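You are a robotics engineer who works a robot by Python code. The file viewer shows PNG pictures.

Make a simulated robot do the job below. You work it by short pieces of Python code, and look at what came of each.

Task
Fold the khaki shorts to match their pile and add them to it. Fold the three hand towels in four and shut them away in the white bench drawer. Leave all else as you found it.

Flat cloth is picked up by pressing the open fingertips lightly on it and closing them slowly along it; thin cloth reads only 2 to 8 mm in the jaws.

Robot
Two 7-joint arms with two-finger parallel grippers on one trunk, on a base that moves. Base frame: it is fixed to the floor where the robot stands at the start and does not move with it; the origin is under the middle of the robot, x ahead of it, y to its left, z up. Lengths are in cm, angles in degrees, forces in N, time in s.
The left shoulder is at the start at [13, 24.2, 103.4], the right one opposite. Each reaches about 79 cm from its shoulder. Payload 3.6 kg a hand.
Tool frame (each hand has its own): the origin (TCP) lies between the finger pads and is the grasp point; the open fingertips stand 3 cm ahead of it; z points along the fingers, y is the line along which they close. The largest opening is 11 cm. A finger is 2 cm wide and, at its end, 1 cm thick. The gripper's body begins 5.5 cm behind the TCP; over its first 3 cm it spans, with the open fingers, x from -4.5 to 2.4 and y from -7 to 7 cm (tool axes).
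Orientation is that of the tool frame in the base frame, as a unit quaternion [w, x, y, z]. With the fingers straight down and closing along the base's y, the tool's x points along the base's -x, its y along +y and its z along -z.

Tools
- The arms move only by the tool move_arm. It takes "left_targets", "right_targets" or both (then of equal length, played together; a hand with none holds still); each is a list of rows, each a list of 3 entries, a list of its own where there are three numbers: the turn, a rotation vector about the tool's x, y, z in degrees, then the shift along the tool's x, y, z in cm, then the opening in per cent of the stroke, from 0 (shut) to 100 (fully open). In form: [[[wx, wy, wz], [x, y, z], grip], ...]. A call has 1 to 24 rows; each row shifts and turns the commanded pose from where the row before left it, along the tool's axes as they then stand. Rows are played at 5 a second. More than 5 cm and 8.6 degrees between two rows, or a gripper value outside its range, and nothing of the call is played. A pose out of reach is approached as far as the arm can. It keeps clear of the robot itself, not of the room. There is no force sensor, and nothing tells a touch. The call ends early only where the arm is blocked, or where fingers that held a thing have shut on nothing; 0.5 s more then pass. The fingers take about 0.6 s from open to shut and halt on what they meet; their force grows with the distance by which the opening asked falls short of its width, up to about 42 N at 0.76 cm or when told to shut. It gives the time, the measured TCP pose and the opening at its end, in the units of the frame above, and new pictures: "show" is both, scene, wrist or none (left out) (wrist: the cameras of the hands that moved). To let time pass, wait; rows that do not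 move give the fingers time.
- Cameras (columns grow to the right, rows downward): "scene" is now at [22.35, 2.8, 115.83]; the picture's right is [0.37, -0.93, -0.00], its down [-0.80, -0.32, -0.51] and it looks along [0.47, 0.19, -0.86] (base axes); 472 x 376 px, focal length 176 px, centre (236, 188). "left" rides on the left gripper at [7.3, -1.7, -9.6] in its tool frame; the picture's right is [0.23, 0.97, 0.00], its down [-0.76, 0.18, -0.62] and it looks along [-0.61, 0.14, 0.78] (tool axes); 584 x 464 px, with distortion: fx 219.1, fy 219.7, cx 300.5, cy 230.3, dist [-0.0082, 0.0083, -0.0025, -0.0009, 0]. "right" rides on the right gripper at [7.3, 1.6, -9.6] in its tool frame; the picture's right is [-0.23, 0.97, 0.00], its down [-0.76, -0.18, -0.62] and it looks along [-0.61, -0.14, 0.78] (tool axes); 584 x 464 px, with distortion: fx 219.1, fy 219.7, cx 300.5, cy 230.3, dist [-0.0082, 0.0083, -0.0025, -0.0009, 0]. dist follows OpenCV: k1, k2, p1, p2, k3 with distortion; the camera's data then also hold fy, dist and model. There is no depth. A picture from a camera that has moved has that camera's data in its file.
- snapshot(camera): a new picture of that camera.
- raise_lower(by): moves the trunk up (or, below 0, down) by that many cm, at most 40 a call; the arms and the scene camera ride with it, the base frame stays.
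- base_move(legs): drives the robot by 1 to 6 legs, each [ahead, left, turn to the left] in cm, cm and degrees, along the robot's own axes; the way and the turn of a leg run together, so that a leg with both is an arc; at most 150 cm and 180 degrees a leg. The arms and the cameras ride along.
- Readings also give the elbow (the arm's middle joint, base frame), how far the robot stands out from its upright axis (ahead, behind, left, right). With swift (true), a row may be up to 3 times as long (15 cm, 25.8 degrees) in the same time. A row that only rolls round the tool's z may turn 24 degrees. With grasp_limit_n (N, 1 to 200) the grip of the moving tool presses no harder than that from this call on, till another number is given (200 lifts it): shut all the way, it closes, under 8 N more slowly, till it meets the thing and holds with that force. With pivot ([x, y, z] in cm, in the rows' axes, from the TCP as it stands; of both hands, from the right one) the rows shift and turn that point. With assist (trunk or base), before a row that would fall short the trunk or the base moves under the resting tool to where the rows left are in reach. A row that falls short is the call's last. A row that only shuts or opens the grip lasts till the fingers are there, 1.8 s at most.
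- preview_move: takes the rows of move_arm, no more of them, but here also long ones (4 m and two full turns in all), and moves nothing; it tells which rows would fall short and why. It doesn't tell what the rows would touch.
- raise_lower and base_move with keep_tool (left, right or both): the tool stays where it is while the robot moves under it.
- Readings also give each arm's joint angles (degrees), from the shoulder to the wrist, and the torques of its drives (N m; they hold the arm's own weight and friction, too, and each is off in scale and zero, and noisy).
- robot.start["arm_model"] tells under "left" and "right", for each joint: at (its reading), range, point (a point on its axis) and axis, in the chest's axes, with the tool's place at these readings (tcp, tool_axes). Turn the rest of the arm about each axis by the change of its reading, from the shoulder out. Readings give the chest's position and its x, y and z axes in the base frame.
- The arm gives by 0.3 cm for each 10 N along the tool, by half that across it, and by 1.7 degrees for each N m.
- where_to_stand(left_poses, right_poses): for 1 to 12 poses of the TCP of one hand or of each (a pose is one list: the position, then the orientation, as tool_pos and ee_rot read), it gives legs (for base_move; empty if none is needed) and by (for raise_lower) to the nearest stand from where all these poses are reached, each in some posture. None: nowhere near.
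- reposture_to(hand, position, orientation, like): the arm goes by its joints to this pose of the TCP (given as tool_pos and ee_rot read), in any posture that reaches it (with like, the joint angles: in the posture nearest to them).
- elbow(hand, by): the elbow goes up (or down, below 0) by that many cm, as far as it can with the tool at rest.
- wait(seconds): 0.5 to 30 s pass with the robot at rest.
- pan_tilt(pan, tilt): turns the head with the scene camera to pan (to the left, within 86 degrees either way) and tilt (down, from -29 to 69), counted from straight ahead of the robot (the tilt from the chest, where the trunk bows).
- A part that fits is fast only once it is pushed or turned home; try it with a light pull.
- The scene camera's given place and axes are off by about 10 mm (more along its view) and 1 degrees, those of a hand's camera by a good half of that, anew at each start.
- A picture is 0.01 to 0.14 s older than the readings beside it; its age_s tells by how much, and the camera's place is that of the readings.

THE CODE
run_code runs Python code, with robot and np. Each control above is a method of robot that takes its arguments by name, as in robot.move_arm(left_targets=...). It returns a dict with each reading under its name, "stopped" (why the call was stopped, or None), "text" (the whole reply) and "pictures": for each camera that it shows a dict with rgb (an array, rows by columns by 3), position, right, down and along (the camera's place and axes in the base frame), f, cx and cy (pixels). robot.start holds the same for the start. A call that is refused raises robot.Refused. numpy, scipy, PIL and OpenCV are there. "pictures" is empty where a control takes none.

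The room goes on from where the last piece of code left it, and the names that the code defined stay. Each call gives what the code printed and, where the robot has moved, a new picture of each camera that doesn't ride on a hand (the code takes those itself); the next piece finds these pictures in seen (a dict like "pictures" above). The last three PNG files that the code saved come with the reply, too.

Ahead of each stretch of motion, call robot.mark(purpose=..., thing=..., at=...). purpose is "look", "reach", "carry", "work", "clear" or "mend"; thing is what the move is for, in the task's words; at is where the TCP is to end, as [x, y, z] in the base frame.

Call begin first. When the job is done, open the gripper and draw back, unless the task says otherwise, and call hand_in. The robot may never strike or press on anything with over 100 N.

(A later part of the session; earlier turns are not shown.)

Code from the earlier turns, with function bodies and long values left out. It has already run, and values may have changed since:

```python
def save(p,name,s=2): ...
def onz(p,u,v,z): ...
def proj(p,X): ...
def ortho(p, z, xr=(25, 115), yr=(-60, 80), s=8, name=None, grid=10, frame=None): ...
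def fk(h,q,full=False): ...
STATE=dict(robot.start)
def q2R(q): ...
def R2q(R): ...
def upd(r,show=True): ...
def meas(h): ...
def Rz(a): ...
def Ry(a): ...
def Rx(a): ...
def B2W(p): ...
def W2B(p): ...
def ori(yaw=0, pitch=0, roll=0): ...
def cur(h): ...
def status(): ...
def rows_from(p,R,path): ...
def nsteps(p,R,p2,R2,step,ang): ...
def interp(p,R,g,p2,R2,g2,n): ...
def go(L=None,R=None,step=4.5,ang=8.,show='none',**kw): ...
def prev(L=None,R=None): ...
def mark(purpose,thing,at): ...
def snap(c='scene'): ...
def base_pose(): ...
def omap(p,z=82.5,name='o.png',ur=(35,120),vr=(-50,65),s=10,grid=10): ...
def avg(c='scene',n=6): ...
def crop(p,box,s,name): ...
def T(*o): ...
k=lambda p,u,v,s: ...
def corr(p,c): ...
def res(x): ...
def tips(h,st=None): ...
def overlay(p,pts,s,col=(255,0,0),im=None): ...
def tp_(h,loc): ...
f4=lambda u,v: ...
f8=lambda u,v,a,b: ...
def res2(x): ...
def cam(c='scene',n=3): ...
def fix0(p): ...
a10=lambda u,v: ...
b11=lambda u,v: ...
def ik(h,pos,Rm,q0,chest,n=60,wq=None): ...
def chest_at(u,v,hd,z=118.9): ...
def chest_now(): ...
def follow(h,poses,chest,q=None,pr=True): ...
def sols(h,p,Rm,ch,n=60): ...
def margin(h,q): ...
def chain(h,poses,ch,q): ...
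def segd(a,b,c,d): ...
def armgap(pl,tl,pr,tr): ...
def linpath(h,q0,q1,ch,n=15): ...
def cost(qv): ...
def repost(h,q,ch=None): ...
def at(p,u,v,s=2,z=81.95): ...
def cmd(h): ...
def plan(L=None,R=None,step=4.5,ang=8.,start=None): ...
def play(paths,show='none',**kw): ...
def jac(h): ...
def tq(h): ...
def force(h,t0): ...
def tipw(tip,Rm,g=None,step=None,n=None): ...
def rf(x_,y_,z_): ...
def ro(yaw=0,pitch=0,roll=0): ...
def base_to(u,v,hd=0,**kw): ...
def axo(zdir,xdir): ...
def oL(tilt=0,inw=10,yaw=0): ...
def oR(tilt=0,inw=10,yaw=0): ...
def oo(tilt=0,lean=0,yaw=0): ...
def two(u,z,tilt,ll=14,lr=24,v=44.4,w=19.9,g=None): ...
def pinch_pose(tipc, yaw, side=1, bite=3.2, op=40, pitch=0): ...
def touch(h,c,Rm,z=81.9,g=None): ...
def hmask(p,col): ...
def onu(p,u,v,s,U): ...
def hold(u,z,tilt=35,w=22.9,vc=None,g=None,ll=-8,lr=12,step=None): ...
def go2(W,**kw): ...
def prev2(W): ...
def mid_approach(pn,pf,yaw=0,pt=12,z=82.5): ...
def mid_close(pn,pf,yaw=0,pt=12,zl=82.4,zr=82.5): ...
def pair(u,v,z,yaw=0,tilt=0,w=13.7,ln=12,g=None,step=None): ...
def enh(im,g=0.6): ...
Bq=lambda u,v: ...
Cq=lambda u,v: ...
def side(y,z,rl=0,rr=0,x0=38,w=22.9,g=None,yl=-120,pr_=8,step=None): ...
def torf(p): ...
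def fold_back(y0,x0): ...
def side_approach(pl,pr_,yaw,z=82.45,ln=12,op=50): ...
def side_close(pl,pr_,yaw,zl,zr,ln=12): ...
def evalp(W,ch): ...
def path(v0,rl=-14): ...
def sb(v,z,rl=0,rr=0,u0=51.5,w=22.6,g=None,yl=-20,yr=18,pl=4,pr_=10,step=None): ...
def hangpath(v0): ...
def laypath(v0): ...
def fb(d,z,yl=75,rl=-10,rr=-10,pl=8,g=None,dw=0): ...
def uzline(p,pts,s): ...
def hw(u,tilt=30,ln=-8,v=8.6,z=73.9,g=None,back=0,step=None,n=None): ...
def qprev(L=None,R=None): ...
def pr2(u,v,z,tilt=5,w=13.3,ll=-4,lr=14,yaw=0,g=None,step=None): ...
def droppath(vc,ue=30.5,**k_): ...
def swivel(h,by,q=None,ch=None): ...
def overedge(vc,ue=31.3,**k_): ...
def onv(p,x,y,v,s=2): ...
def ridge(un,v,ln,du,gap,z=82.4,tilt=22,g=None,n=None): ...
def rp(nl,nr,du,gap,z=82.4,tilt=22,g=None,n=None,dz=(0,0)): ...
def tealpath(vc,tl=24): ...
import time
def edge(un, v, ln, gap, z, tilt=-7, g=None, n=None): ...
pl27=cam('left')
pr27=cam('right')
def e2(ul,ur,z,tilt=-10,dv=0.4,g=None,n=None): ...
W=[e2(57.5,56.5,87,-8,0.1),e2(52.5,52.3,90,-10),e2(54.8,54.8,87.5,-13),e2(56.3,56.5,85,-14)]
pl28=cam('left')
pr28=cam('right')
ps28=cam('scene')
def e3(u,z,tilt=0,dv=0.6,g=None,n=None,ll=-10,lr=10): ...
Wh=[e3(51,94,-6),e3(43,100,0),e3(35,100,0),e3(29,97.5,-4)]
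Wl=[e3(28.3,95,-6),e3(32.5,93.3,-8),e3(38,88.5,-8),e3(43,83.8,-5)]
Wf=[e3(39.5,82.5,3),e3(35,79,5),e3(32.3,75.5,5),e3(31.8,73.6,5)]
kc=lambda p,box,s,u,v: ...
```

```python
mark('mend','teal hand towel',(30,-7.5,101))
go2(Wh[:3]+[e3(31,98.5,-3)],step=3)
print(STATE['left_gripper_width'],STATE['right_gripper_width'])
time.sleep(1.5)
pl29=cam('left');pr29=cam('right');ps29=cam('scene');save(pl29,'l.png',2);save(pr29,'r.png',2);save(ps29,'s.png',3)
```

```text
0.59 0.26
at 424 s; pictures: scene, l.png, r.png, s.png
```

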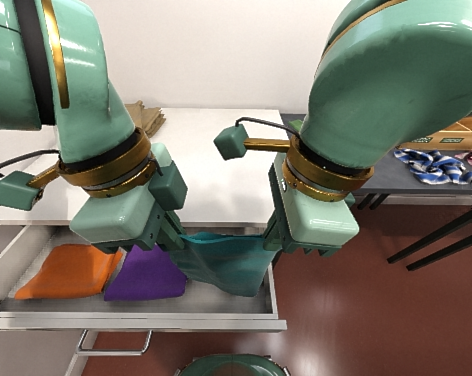

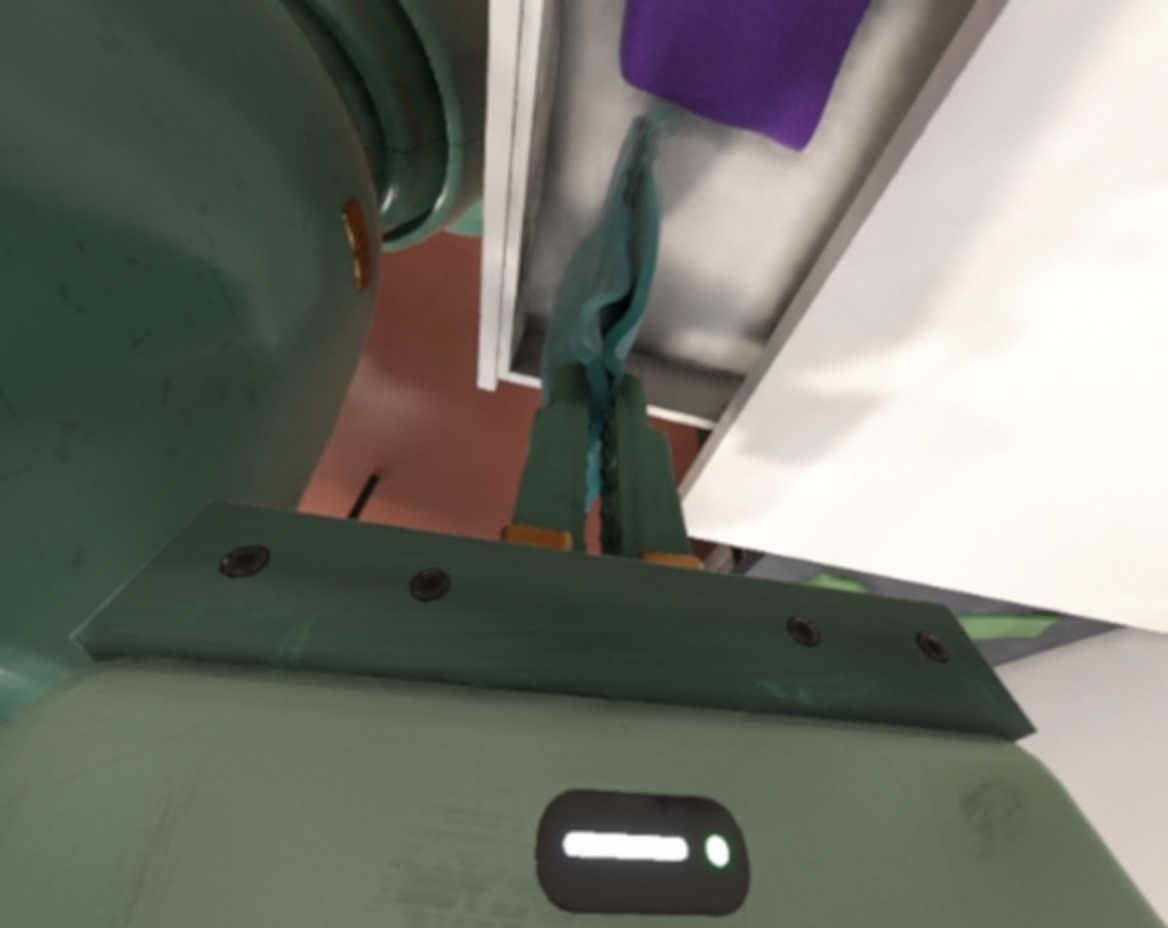

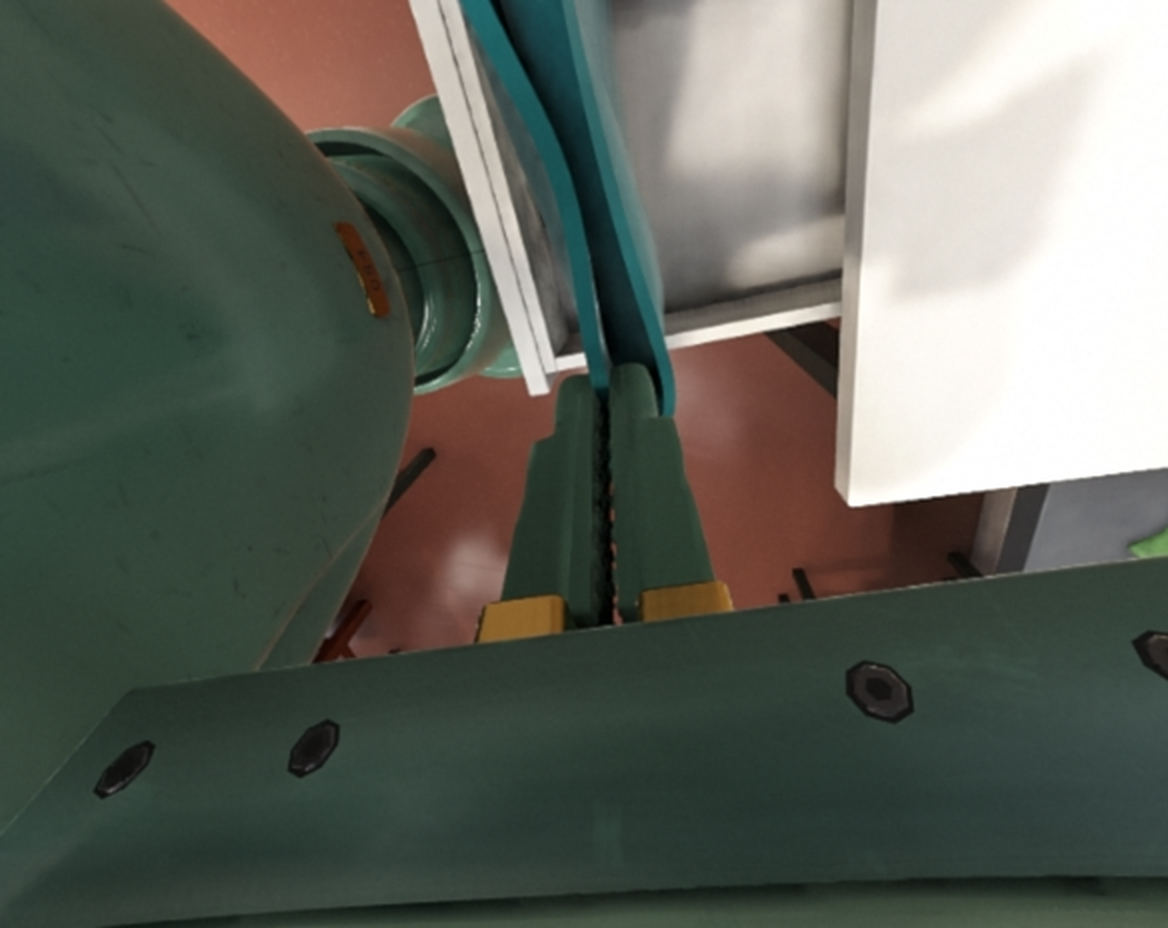

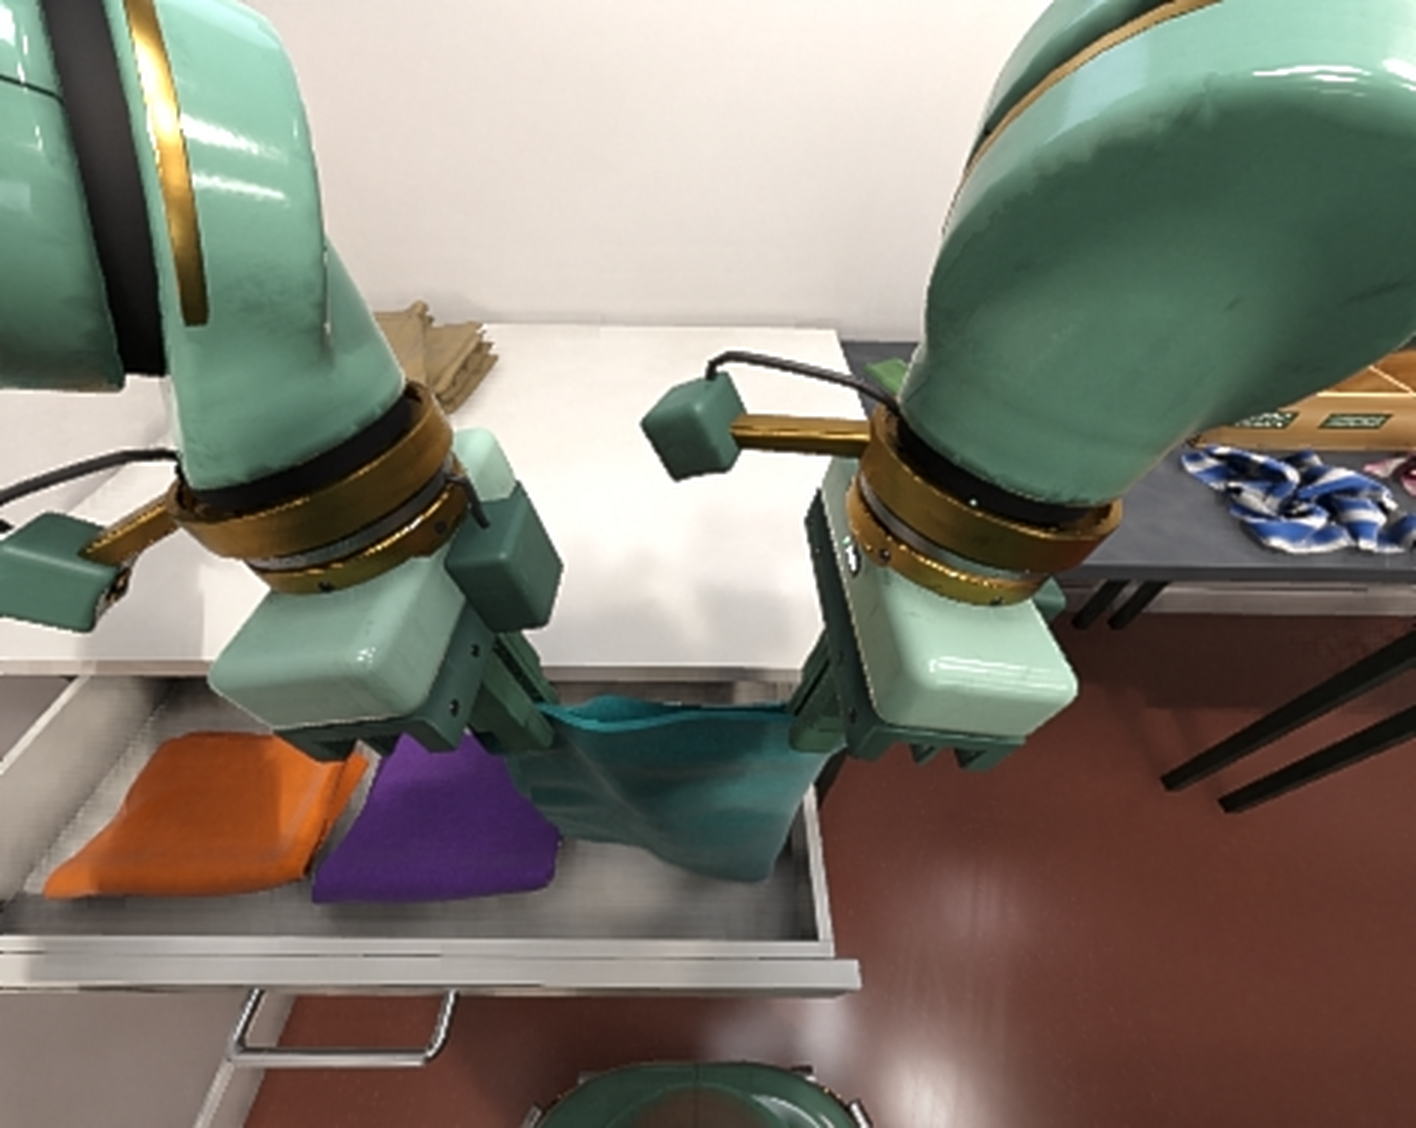

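```python
pl29=cam('left',2);ps29=cam('scene',2);pr29=cam('right',2)
enh(crop(pl29,(250,30,420,220),6,'c1.png'),0.7).save('c1.png')
enh(crop(ps29,(160,220,290,320),9,'c2.png'),0.6).save('c2.png')
```

```text
at 426 s; pictures: c1.png, c2.png
```

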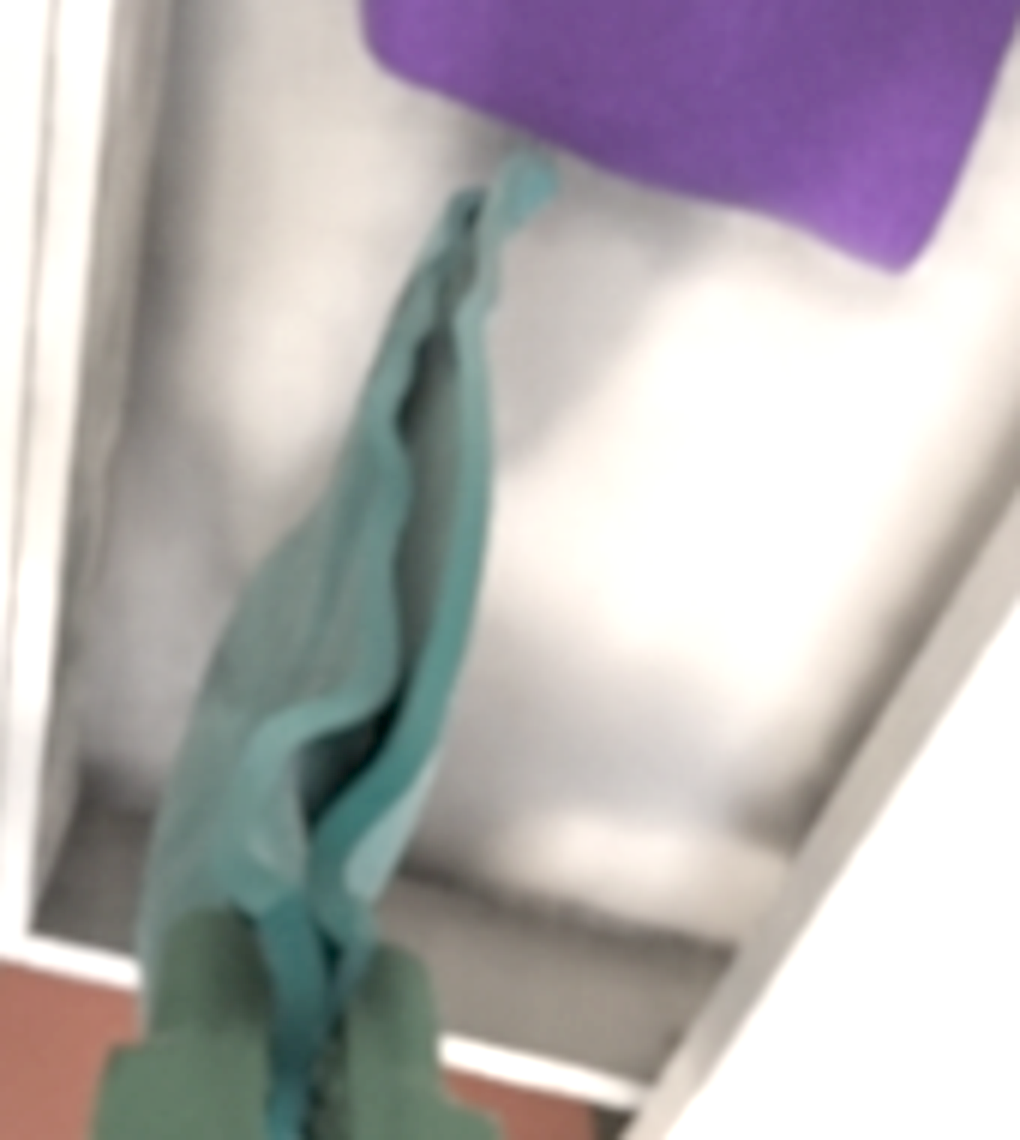

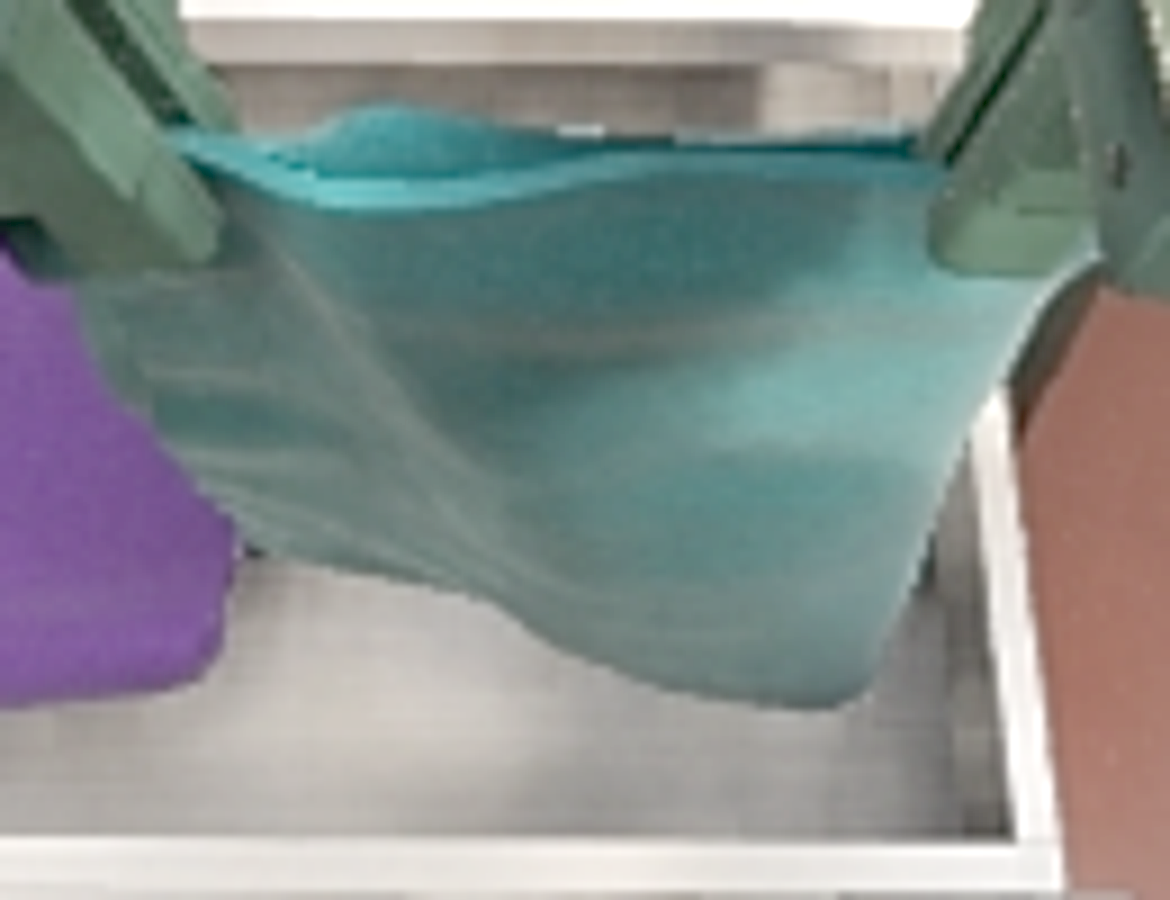

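```python
bl=(250,30);bs=(160,220)
print('outer L',T(kc(pl29,bl,6,465,192),kc(ps29,bs,9,262,552)))
print('inner L',T(kc(pl29,bl,6,530,152),kc(ps29,bs,9,250,555)))
for z in (73,74,75,76,77): print(z,[W2B(onz(*o,z))[:2].round(1) for o in (kc(pl29,bl,6,465,192),kc(pl29,bl,6,530,152),kc(ps29,bs,9,262,552),kc(ps29,bs,9,450,597),kc(ps29,bs,9,650,680),kc(ps29,bs,9,860,700))])
```

```text
outer L (array([31.84, -4.85, 75.09]), [0.02, 0.02])
inner L (array([32.77, -4.11, 72.57]), [0.37, 0.37])
73 [array([31.9, -5.2]), array([33.1, -4.2]), array([32.4, -4.4]), array([31.3, -9.9]), array([ 29.2, -15.5]), array([ 28.8, -21.3])]
74 [array([31.9, -5. ]), array([33. , -4.1]), array([32.1, -4.6]), array([ 31., -10.]), array([ 29. , -15.5]), array([ 28.6, -21.2])]
75 [array([31.8, -4.9]), array([32.9, -3.9]), array([31.9, -4.8]), array([ 30.8, -10.1]), array([ 28.9, -15.5]), array([ 28.4, -21. ])]
76 [array([31.8, -4.7]), array([32.8, -3.8]), array([31.6, -5.1]), array([ 30.6, -10.2]), array([ 28.7, -15.5]), array([ 28.2, -20.9])]
77 [array([31.7, -4.5]), array([32.8, -3.6]), array([31.4, -5.3]), array([ 30.3, -10.3]), array([ 28.5, -15.5]), array([ 28. , -20.8])]
at 426 s; pictures: none, as the robot has not moved
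```

```python
mark('work','teal hand towel',(43,-8,87))
dv=0.0
Wl=[e3(28.6,96.5,-5,dv),e3(30,94.6,-6,dv),e3(34,92.8,-8,dv),e3(38.7,88.6,-8,dv),e3(43,83.8,-5,dv)]
if prev2(Wl): go2(Wl,step=2.2)
print(STATE['left_gripper_width'],STATE['right_gripper_width'])
pl30=cam('left');pr30=cam('right');ps30=cam('scene');save(pl30,'l.png',2);save(pr30,'r.png',2)
enh(crop(ps30,(150,190,300,330),8,'c2.png'),0.7).save('c2.png')
```

```text
every row is in reach
0.59 0.26
at 430 s; pictures: scene, l.png, r.png, c2.png
```

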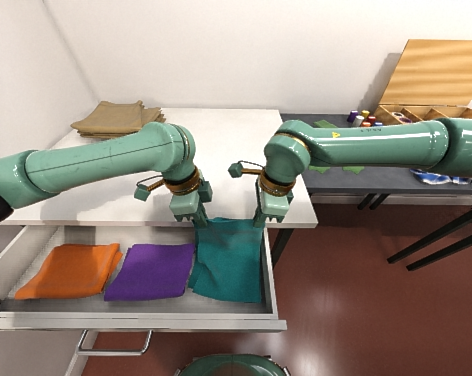

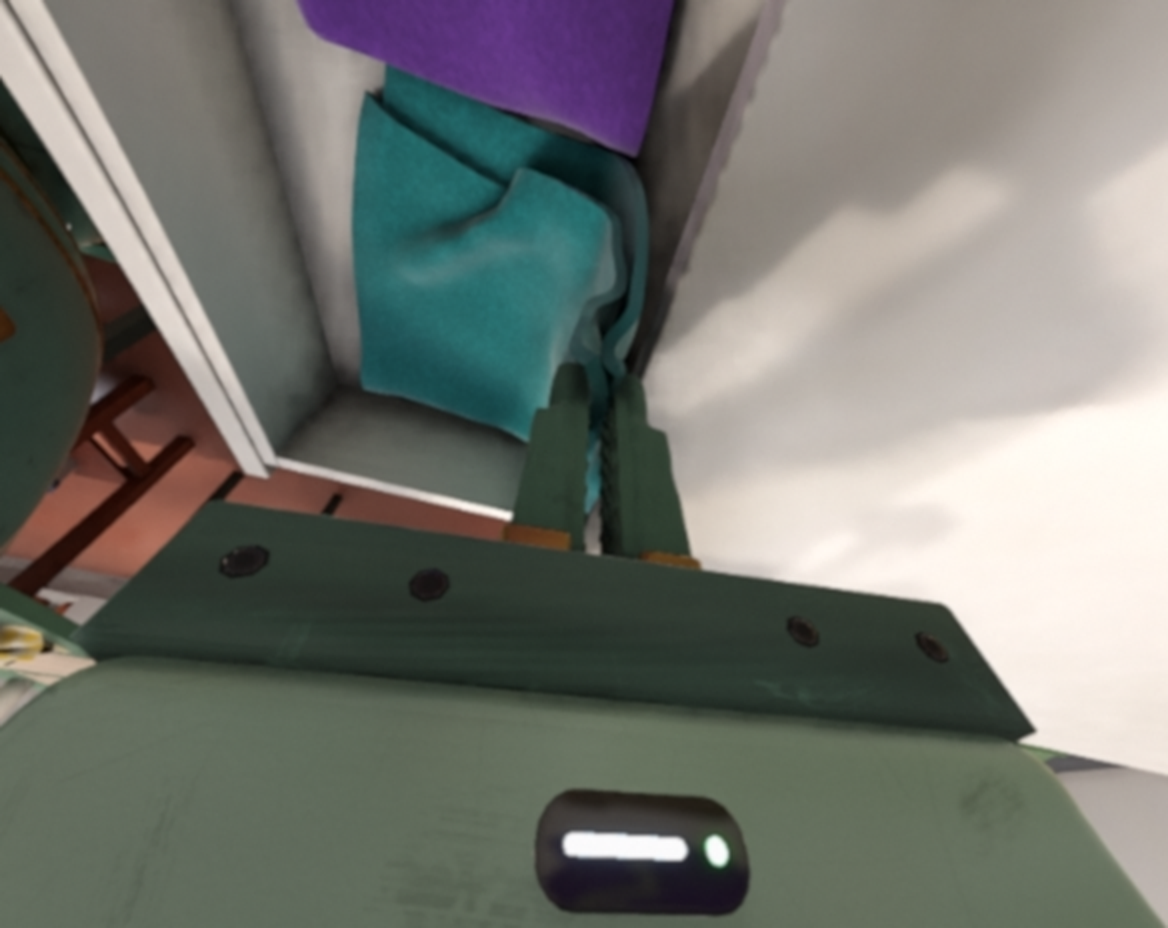

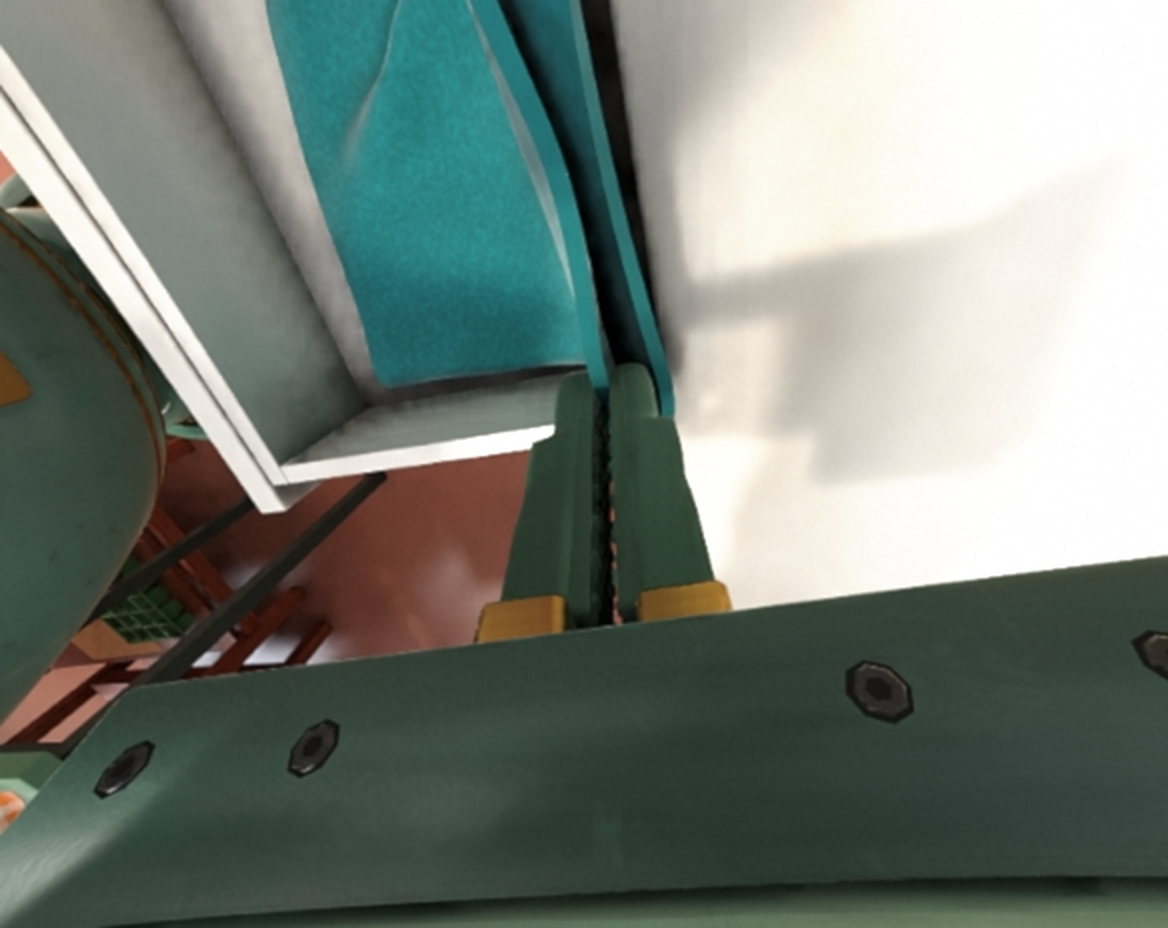

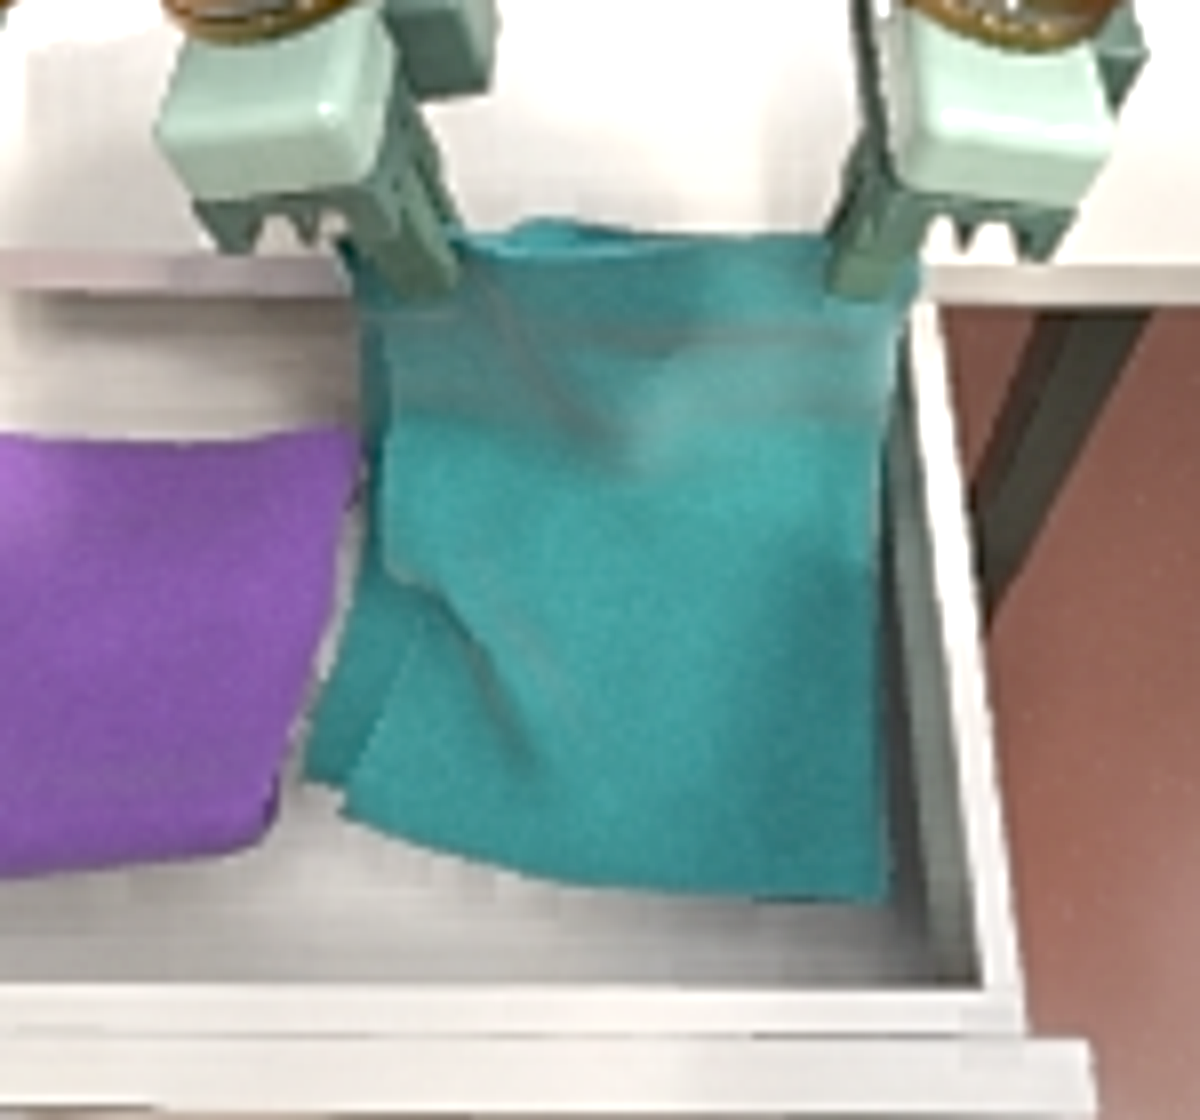

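```python
def e4(ul,zl,ur,zr,tilt=0,dl=0,dr=0,g=None,n=None):
    return tipw((ul,-8.3+dl,zl),oo(tilt,-10),g,None,n),tipw((ur,-21.3+dr,zr),oo(tilt,10),g,None,n)
W=[e4(39.5,92.3,38,90.3,-7,0.3,0.1),e4(43.3,87.3,42.8,84.8,-5,0.3,0.1)]
if prev2(W): go2(W,step=2.2)
print(STATE['left_gripper_width'],STATE['right_gripper_width'])
pl30=cam('left');pr30=cam('right');ps30=cam('scene');save(pl30,'l.png',2)
enh(crop(ps30,(150,190,300,330),8,'c2.png'),0.7).save('c2.png')
omap(ps30,71.3,'o.png',(22,50),(-28,2),30,5)
```

```text
every row is in reach
0.59 0.26
at 433 s; pictures: scene, l.png, c2.png, o.png
```

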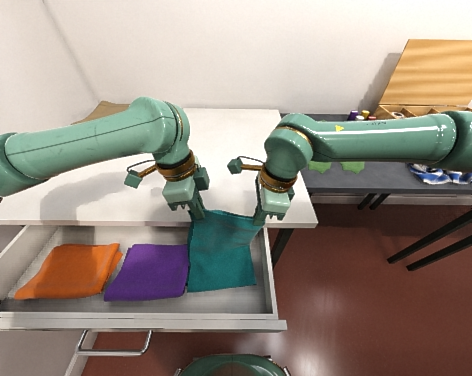

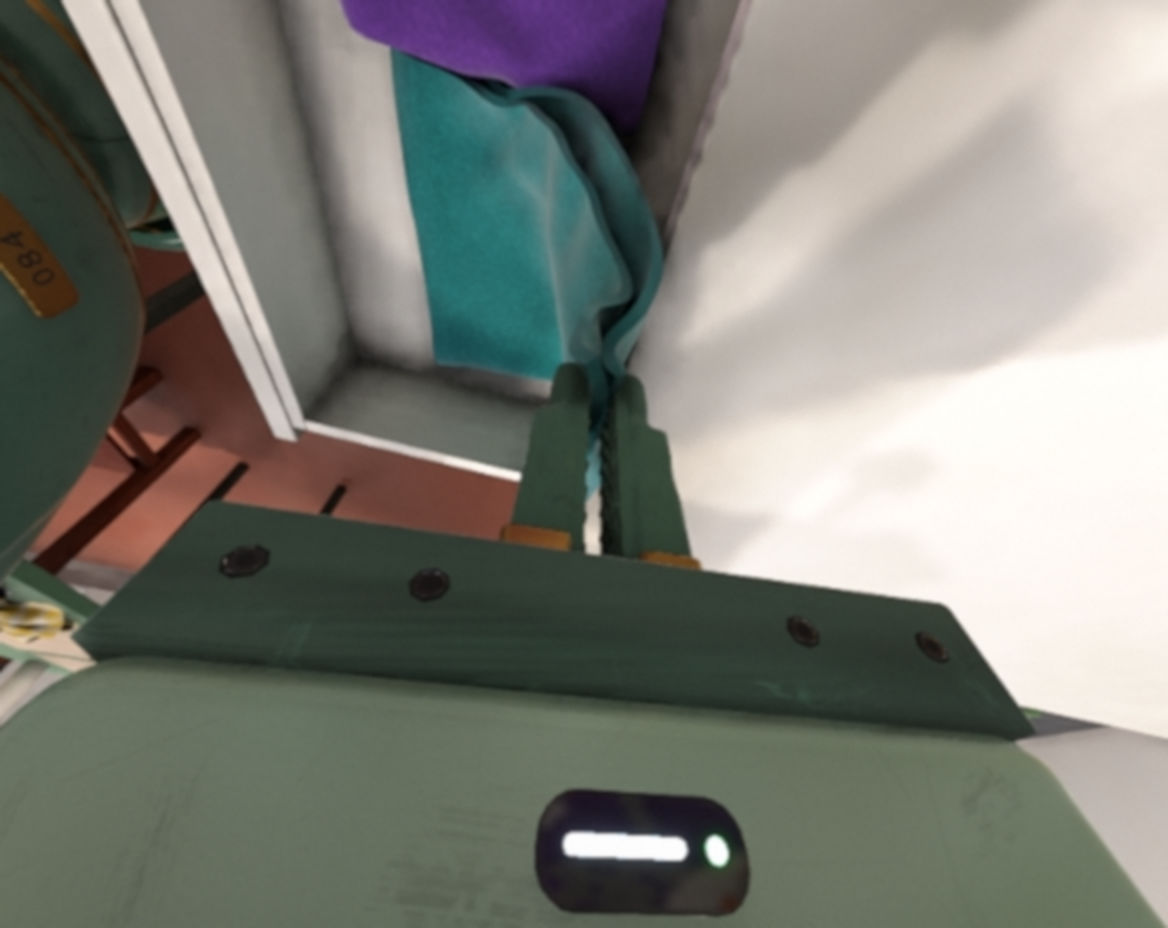

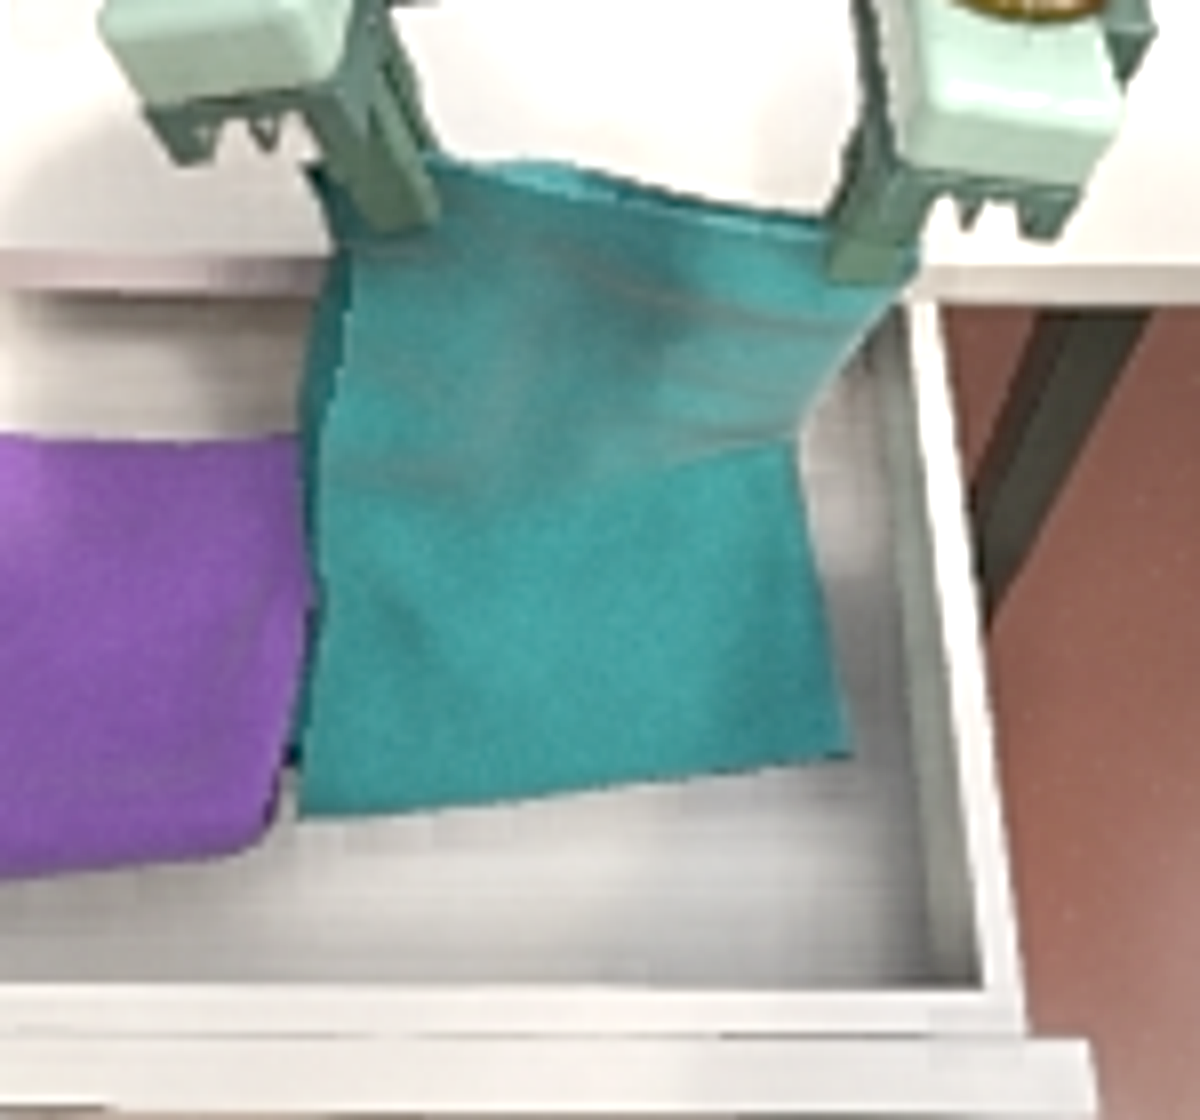

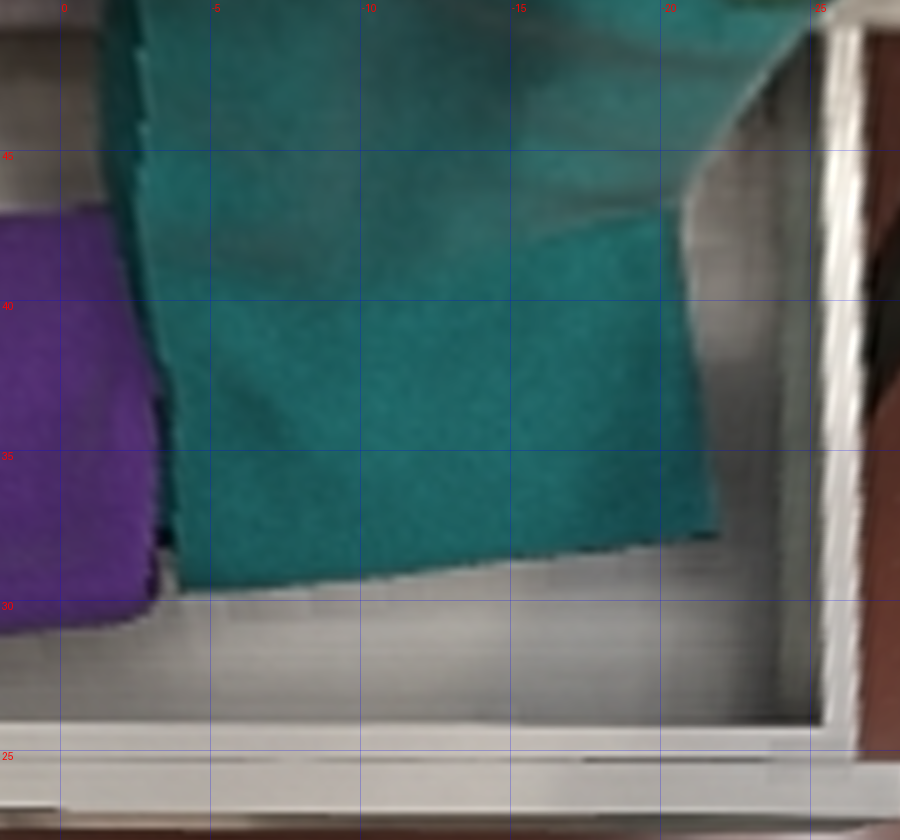

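```python
W=[e4(38.5,91.5,38.5,90.7,-7,-0.7,-0.9),e4(35.3,94,35.8,93.3,-7,-0.9,-1.1),e4(39.7,90,40,89.3,-7,-0.6,-0.8),e4(43.3,85.3,43.3,84.6,-5,-0.3,-0.5)]
if prev2(W): go2(W,step=2.2)
print(STATE['left_gripper_width'],STATE['right_gripper_width'])
pl30=cam('left');pr30=cam('right');ps30=cam('scene');save(pl30,'l.png',2)
enh(crop(ps30,(150,190,300,330),8,'c2.png'),0.7).save('c2.png')
omap(ps30,71.3,'o.png',(22,50),(-28,2),30,5)
```

```text
every row is in reach
0.59 0.26
at 436 s; pictures: scene, l.png, c2.png, o.png
```

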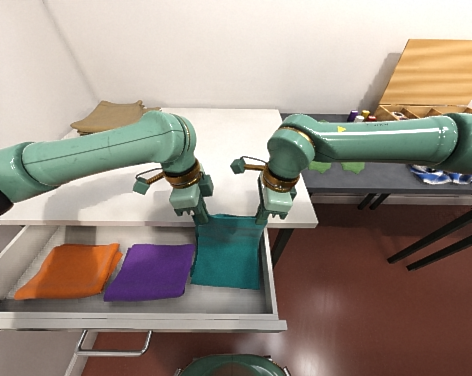

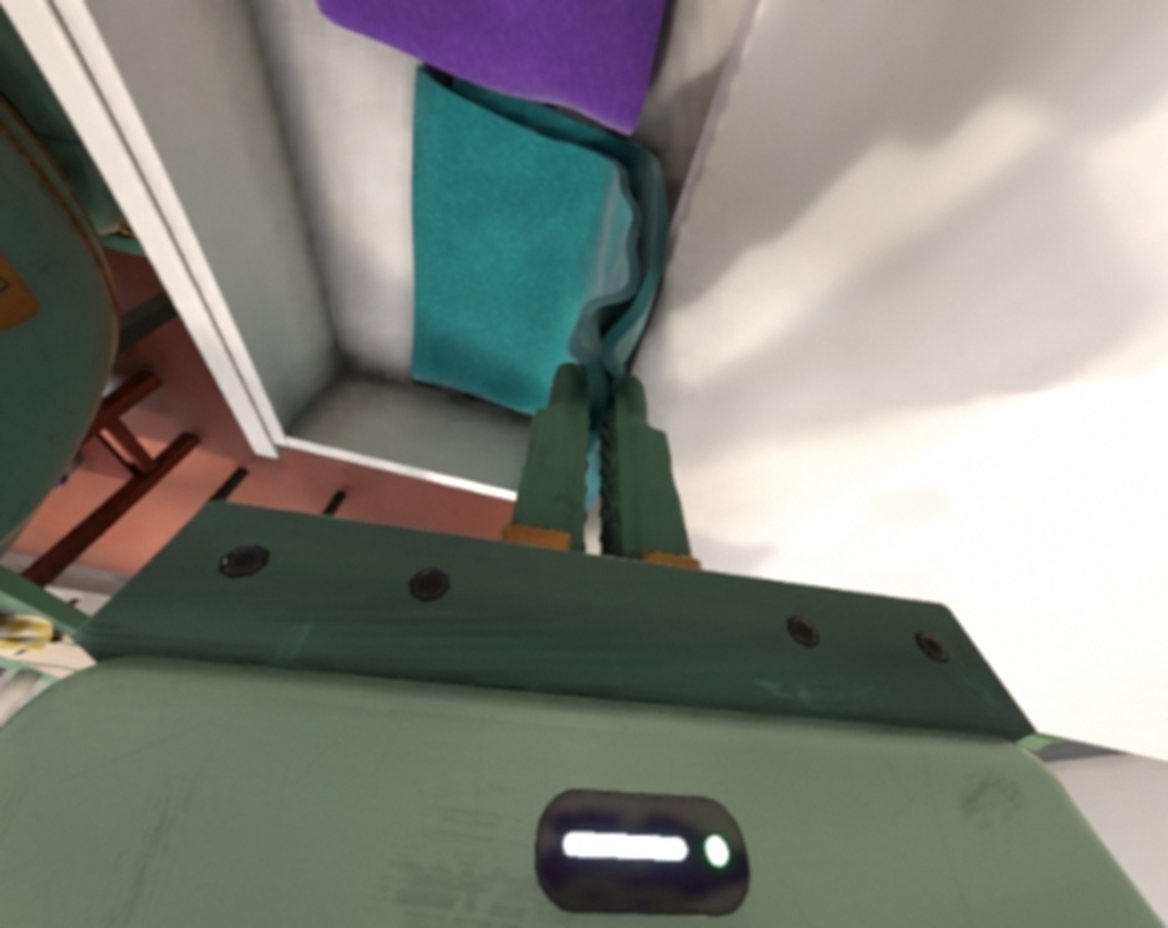

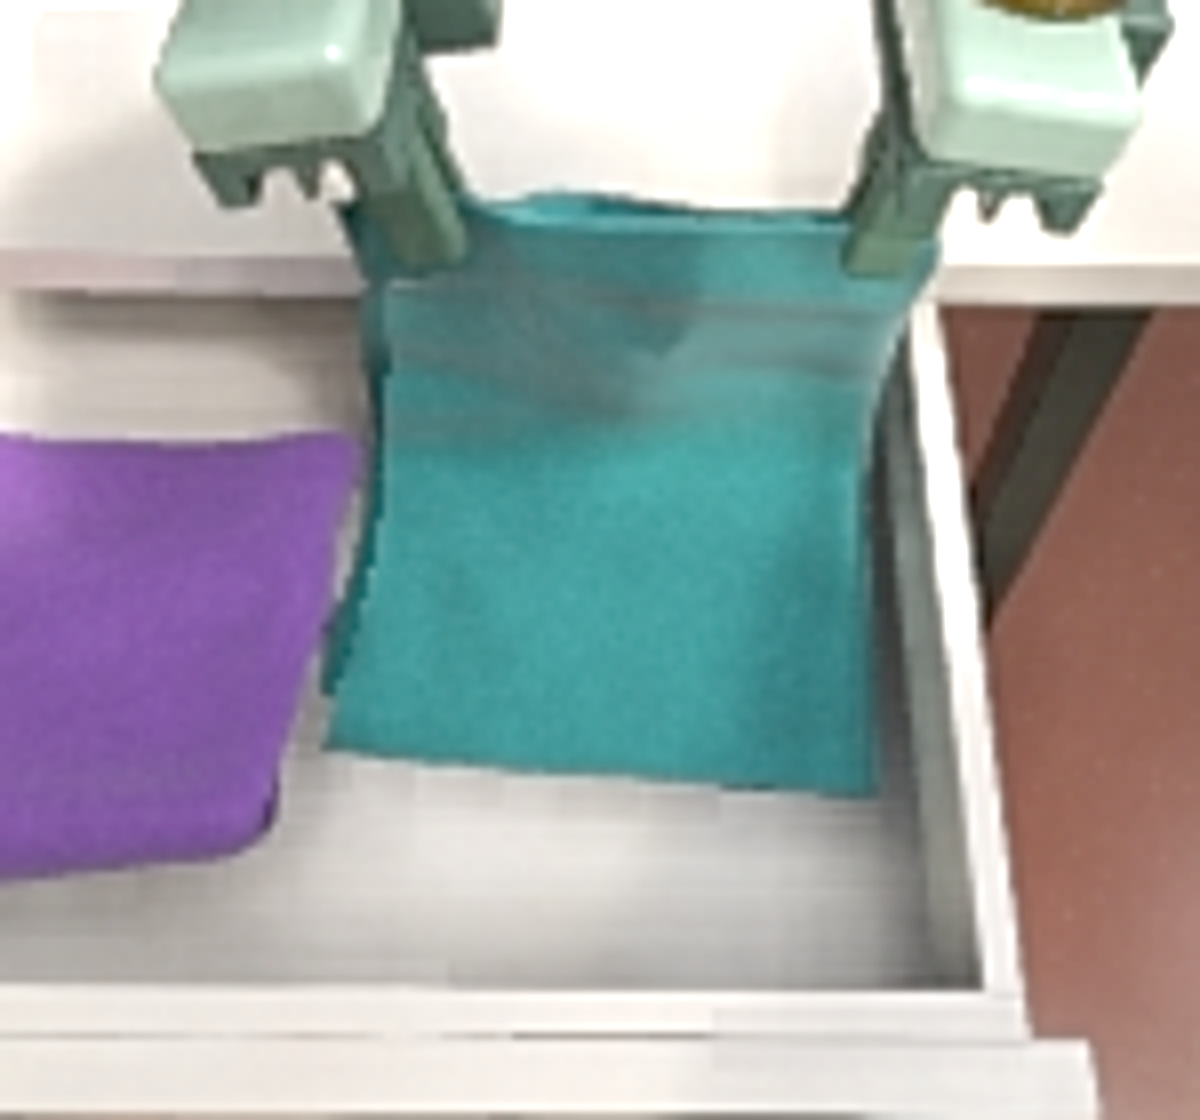

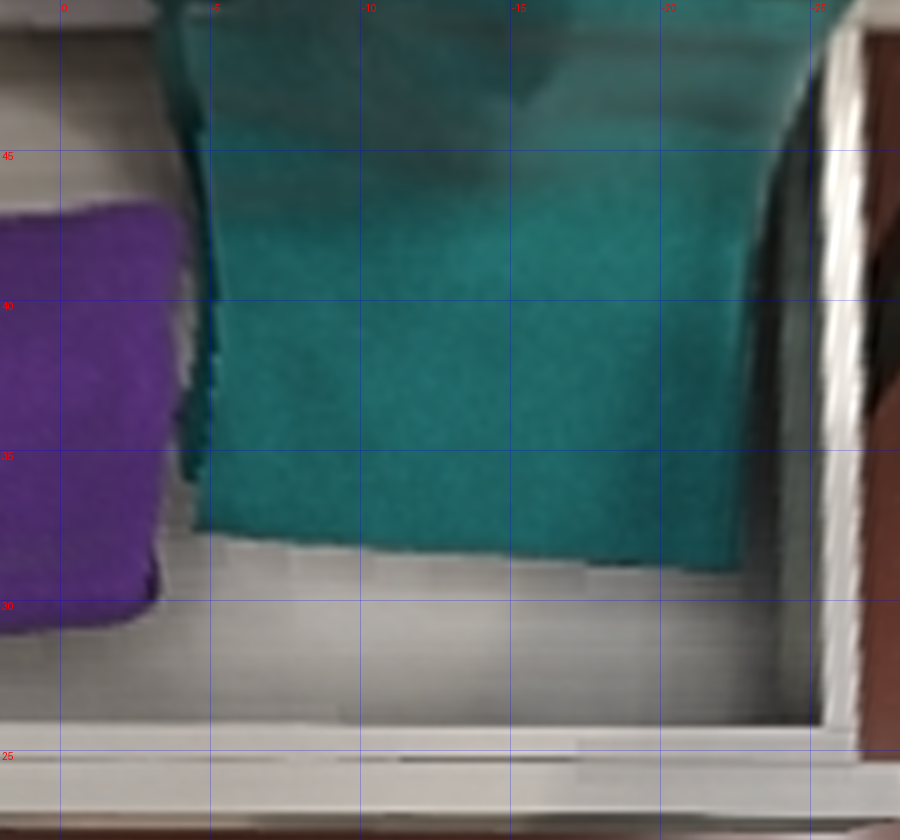

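```python
status()
import inspect
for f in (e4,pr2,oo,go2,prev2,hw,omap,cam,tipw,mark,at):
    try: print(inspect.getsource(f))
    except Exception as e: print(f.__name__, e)
pS=cam('scene','s.png'); pL=cam('left','l.png'); pR=cam('right','r.png')
```

```text
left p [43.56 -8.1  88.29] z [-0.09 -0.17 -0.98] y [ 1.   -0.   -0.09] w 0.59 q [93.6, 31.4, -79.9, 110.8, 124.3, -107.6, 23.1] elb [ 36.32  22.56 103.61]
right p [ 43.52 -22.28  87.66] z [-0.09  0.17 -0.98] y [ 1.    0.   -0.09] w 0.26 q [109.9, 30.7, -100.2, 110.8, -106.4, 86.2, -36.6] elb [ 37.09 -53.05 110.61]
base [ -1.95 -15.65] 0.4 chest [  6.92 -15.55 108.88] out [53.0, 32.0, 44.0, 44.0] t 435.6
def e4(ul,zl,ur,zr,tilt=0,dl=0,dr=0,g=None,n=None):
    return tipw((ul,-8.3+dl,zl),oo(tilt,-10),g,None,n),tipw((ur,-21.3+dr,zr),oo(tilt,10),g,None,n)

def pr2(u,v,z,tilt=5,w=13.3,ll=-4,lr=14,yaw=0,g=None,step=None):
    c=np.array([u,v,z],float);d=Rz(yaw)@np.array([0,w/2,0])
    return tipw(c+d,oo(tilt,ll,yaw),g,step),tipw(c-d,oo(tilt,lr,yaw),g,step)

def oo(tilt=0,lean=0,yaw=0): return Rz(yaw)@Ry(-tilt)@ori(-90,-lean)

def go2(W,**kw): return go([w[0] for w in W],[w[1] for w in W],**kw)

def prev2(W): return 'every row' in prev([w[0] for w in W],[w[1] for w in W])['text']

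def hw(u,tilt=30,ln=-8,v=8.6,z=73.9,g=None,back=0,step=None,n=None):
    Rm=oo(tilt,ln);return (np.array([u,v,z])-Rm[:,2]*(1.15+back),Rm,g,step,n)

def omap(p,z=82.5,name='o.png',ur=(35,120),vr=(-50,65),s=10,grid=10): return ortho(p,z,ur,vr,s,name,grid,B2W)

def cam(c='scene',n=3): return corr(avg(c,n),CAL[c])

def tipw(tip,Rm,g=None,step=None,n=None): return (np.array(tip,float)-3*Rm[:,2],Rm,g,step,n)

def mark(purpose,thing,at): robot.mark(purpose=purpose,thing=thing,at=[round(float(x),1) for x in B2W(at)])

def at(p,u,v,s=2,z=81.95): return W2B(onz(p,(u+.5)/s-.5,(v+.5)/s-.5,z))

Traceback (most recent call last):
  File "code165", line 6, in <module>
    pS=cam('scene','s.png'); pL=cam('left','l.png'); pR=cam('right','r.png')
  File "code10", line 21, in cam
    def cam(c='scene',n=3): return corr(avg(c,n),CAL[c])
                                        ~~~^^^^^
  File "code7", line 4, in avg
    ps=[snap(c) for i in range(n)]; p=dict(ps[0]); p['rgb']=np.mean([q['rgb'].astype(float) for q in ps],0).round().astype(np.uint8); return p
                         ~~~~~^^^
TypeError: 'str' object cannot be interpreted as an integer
at 436 s; pictures: none, as the robot has not moved
```

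```python
pS=cam('scene'); pL=cam('left'); pR=cam('right')
save(pS,'s.png',2);save(pL,'l.png',2);save(pR,'r.png',2)
```

```text
at 436 s; pictures: s.png, l.png, r.png
```

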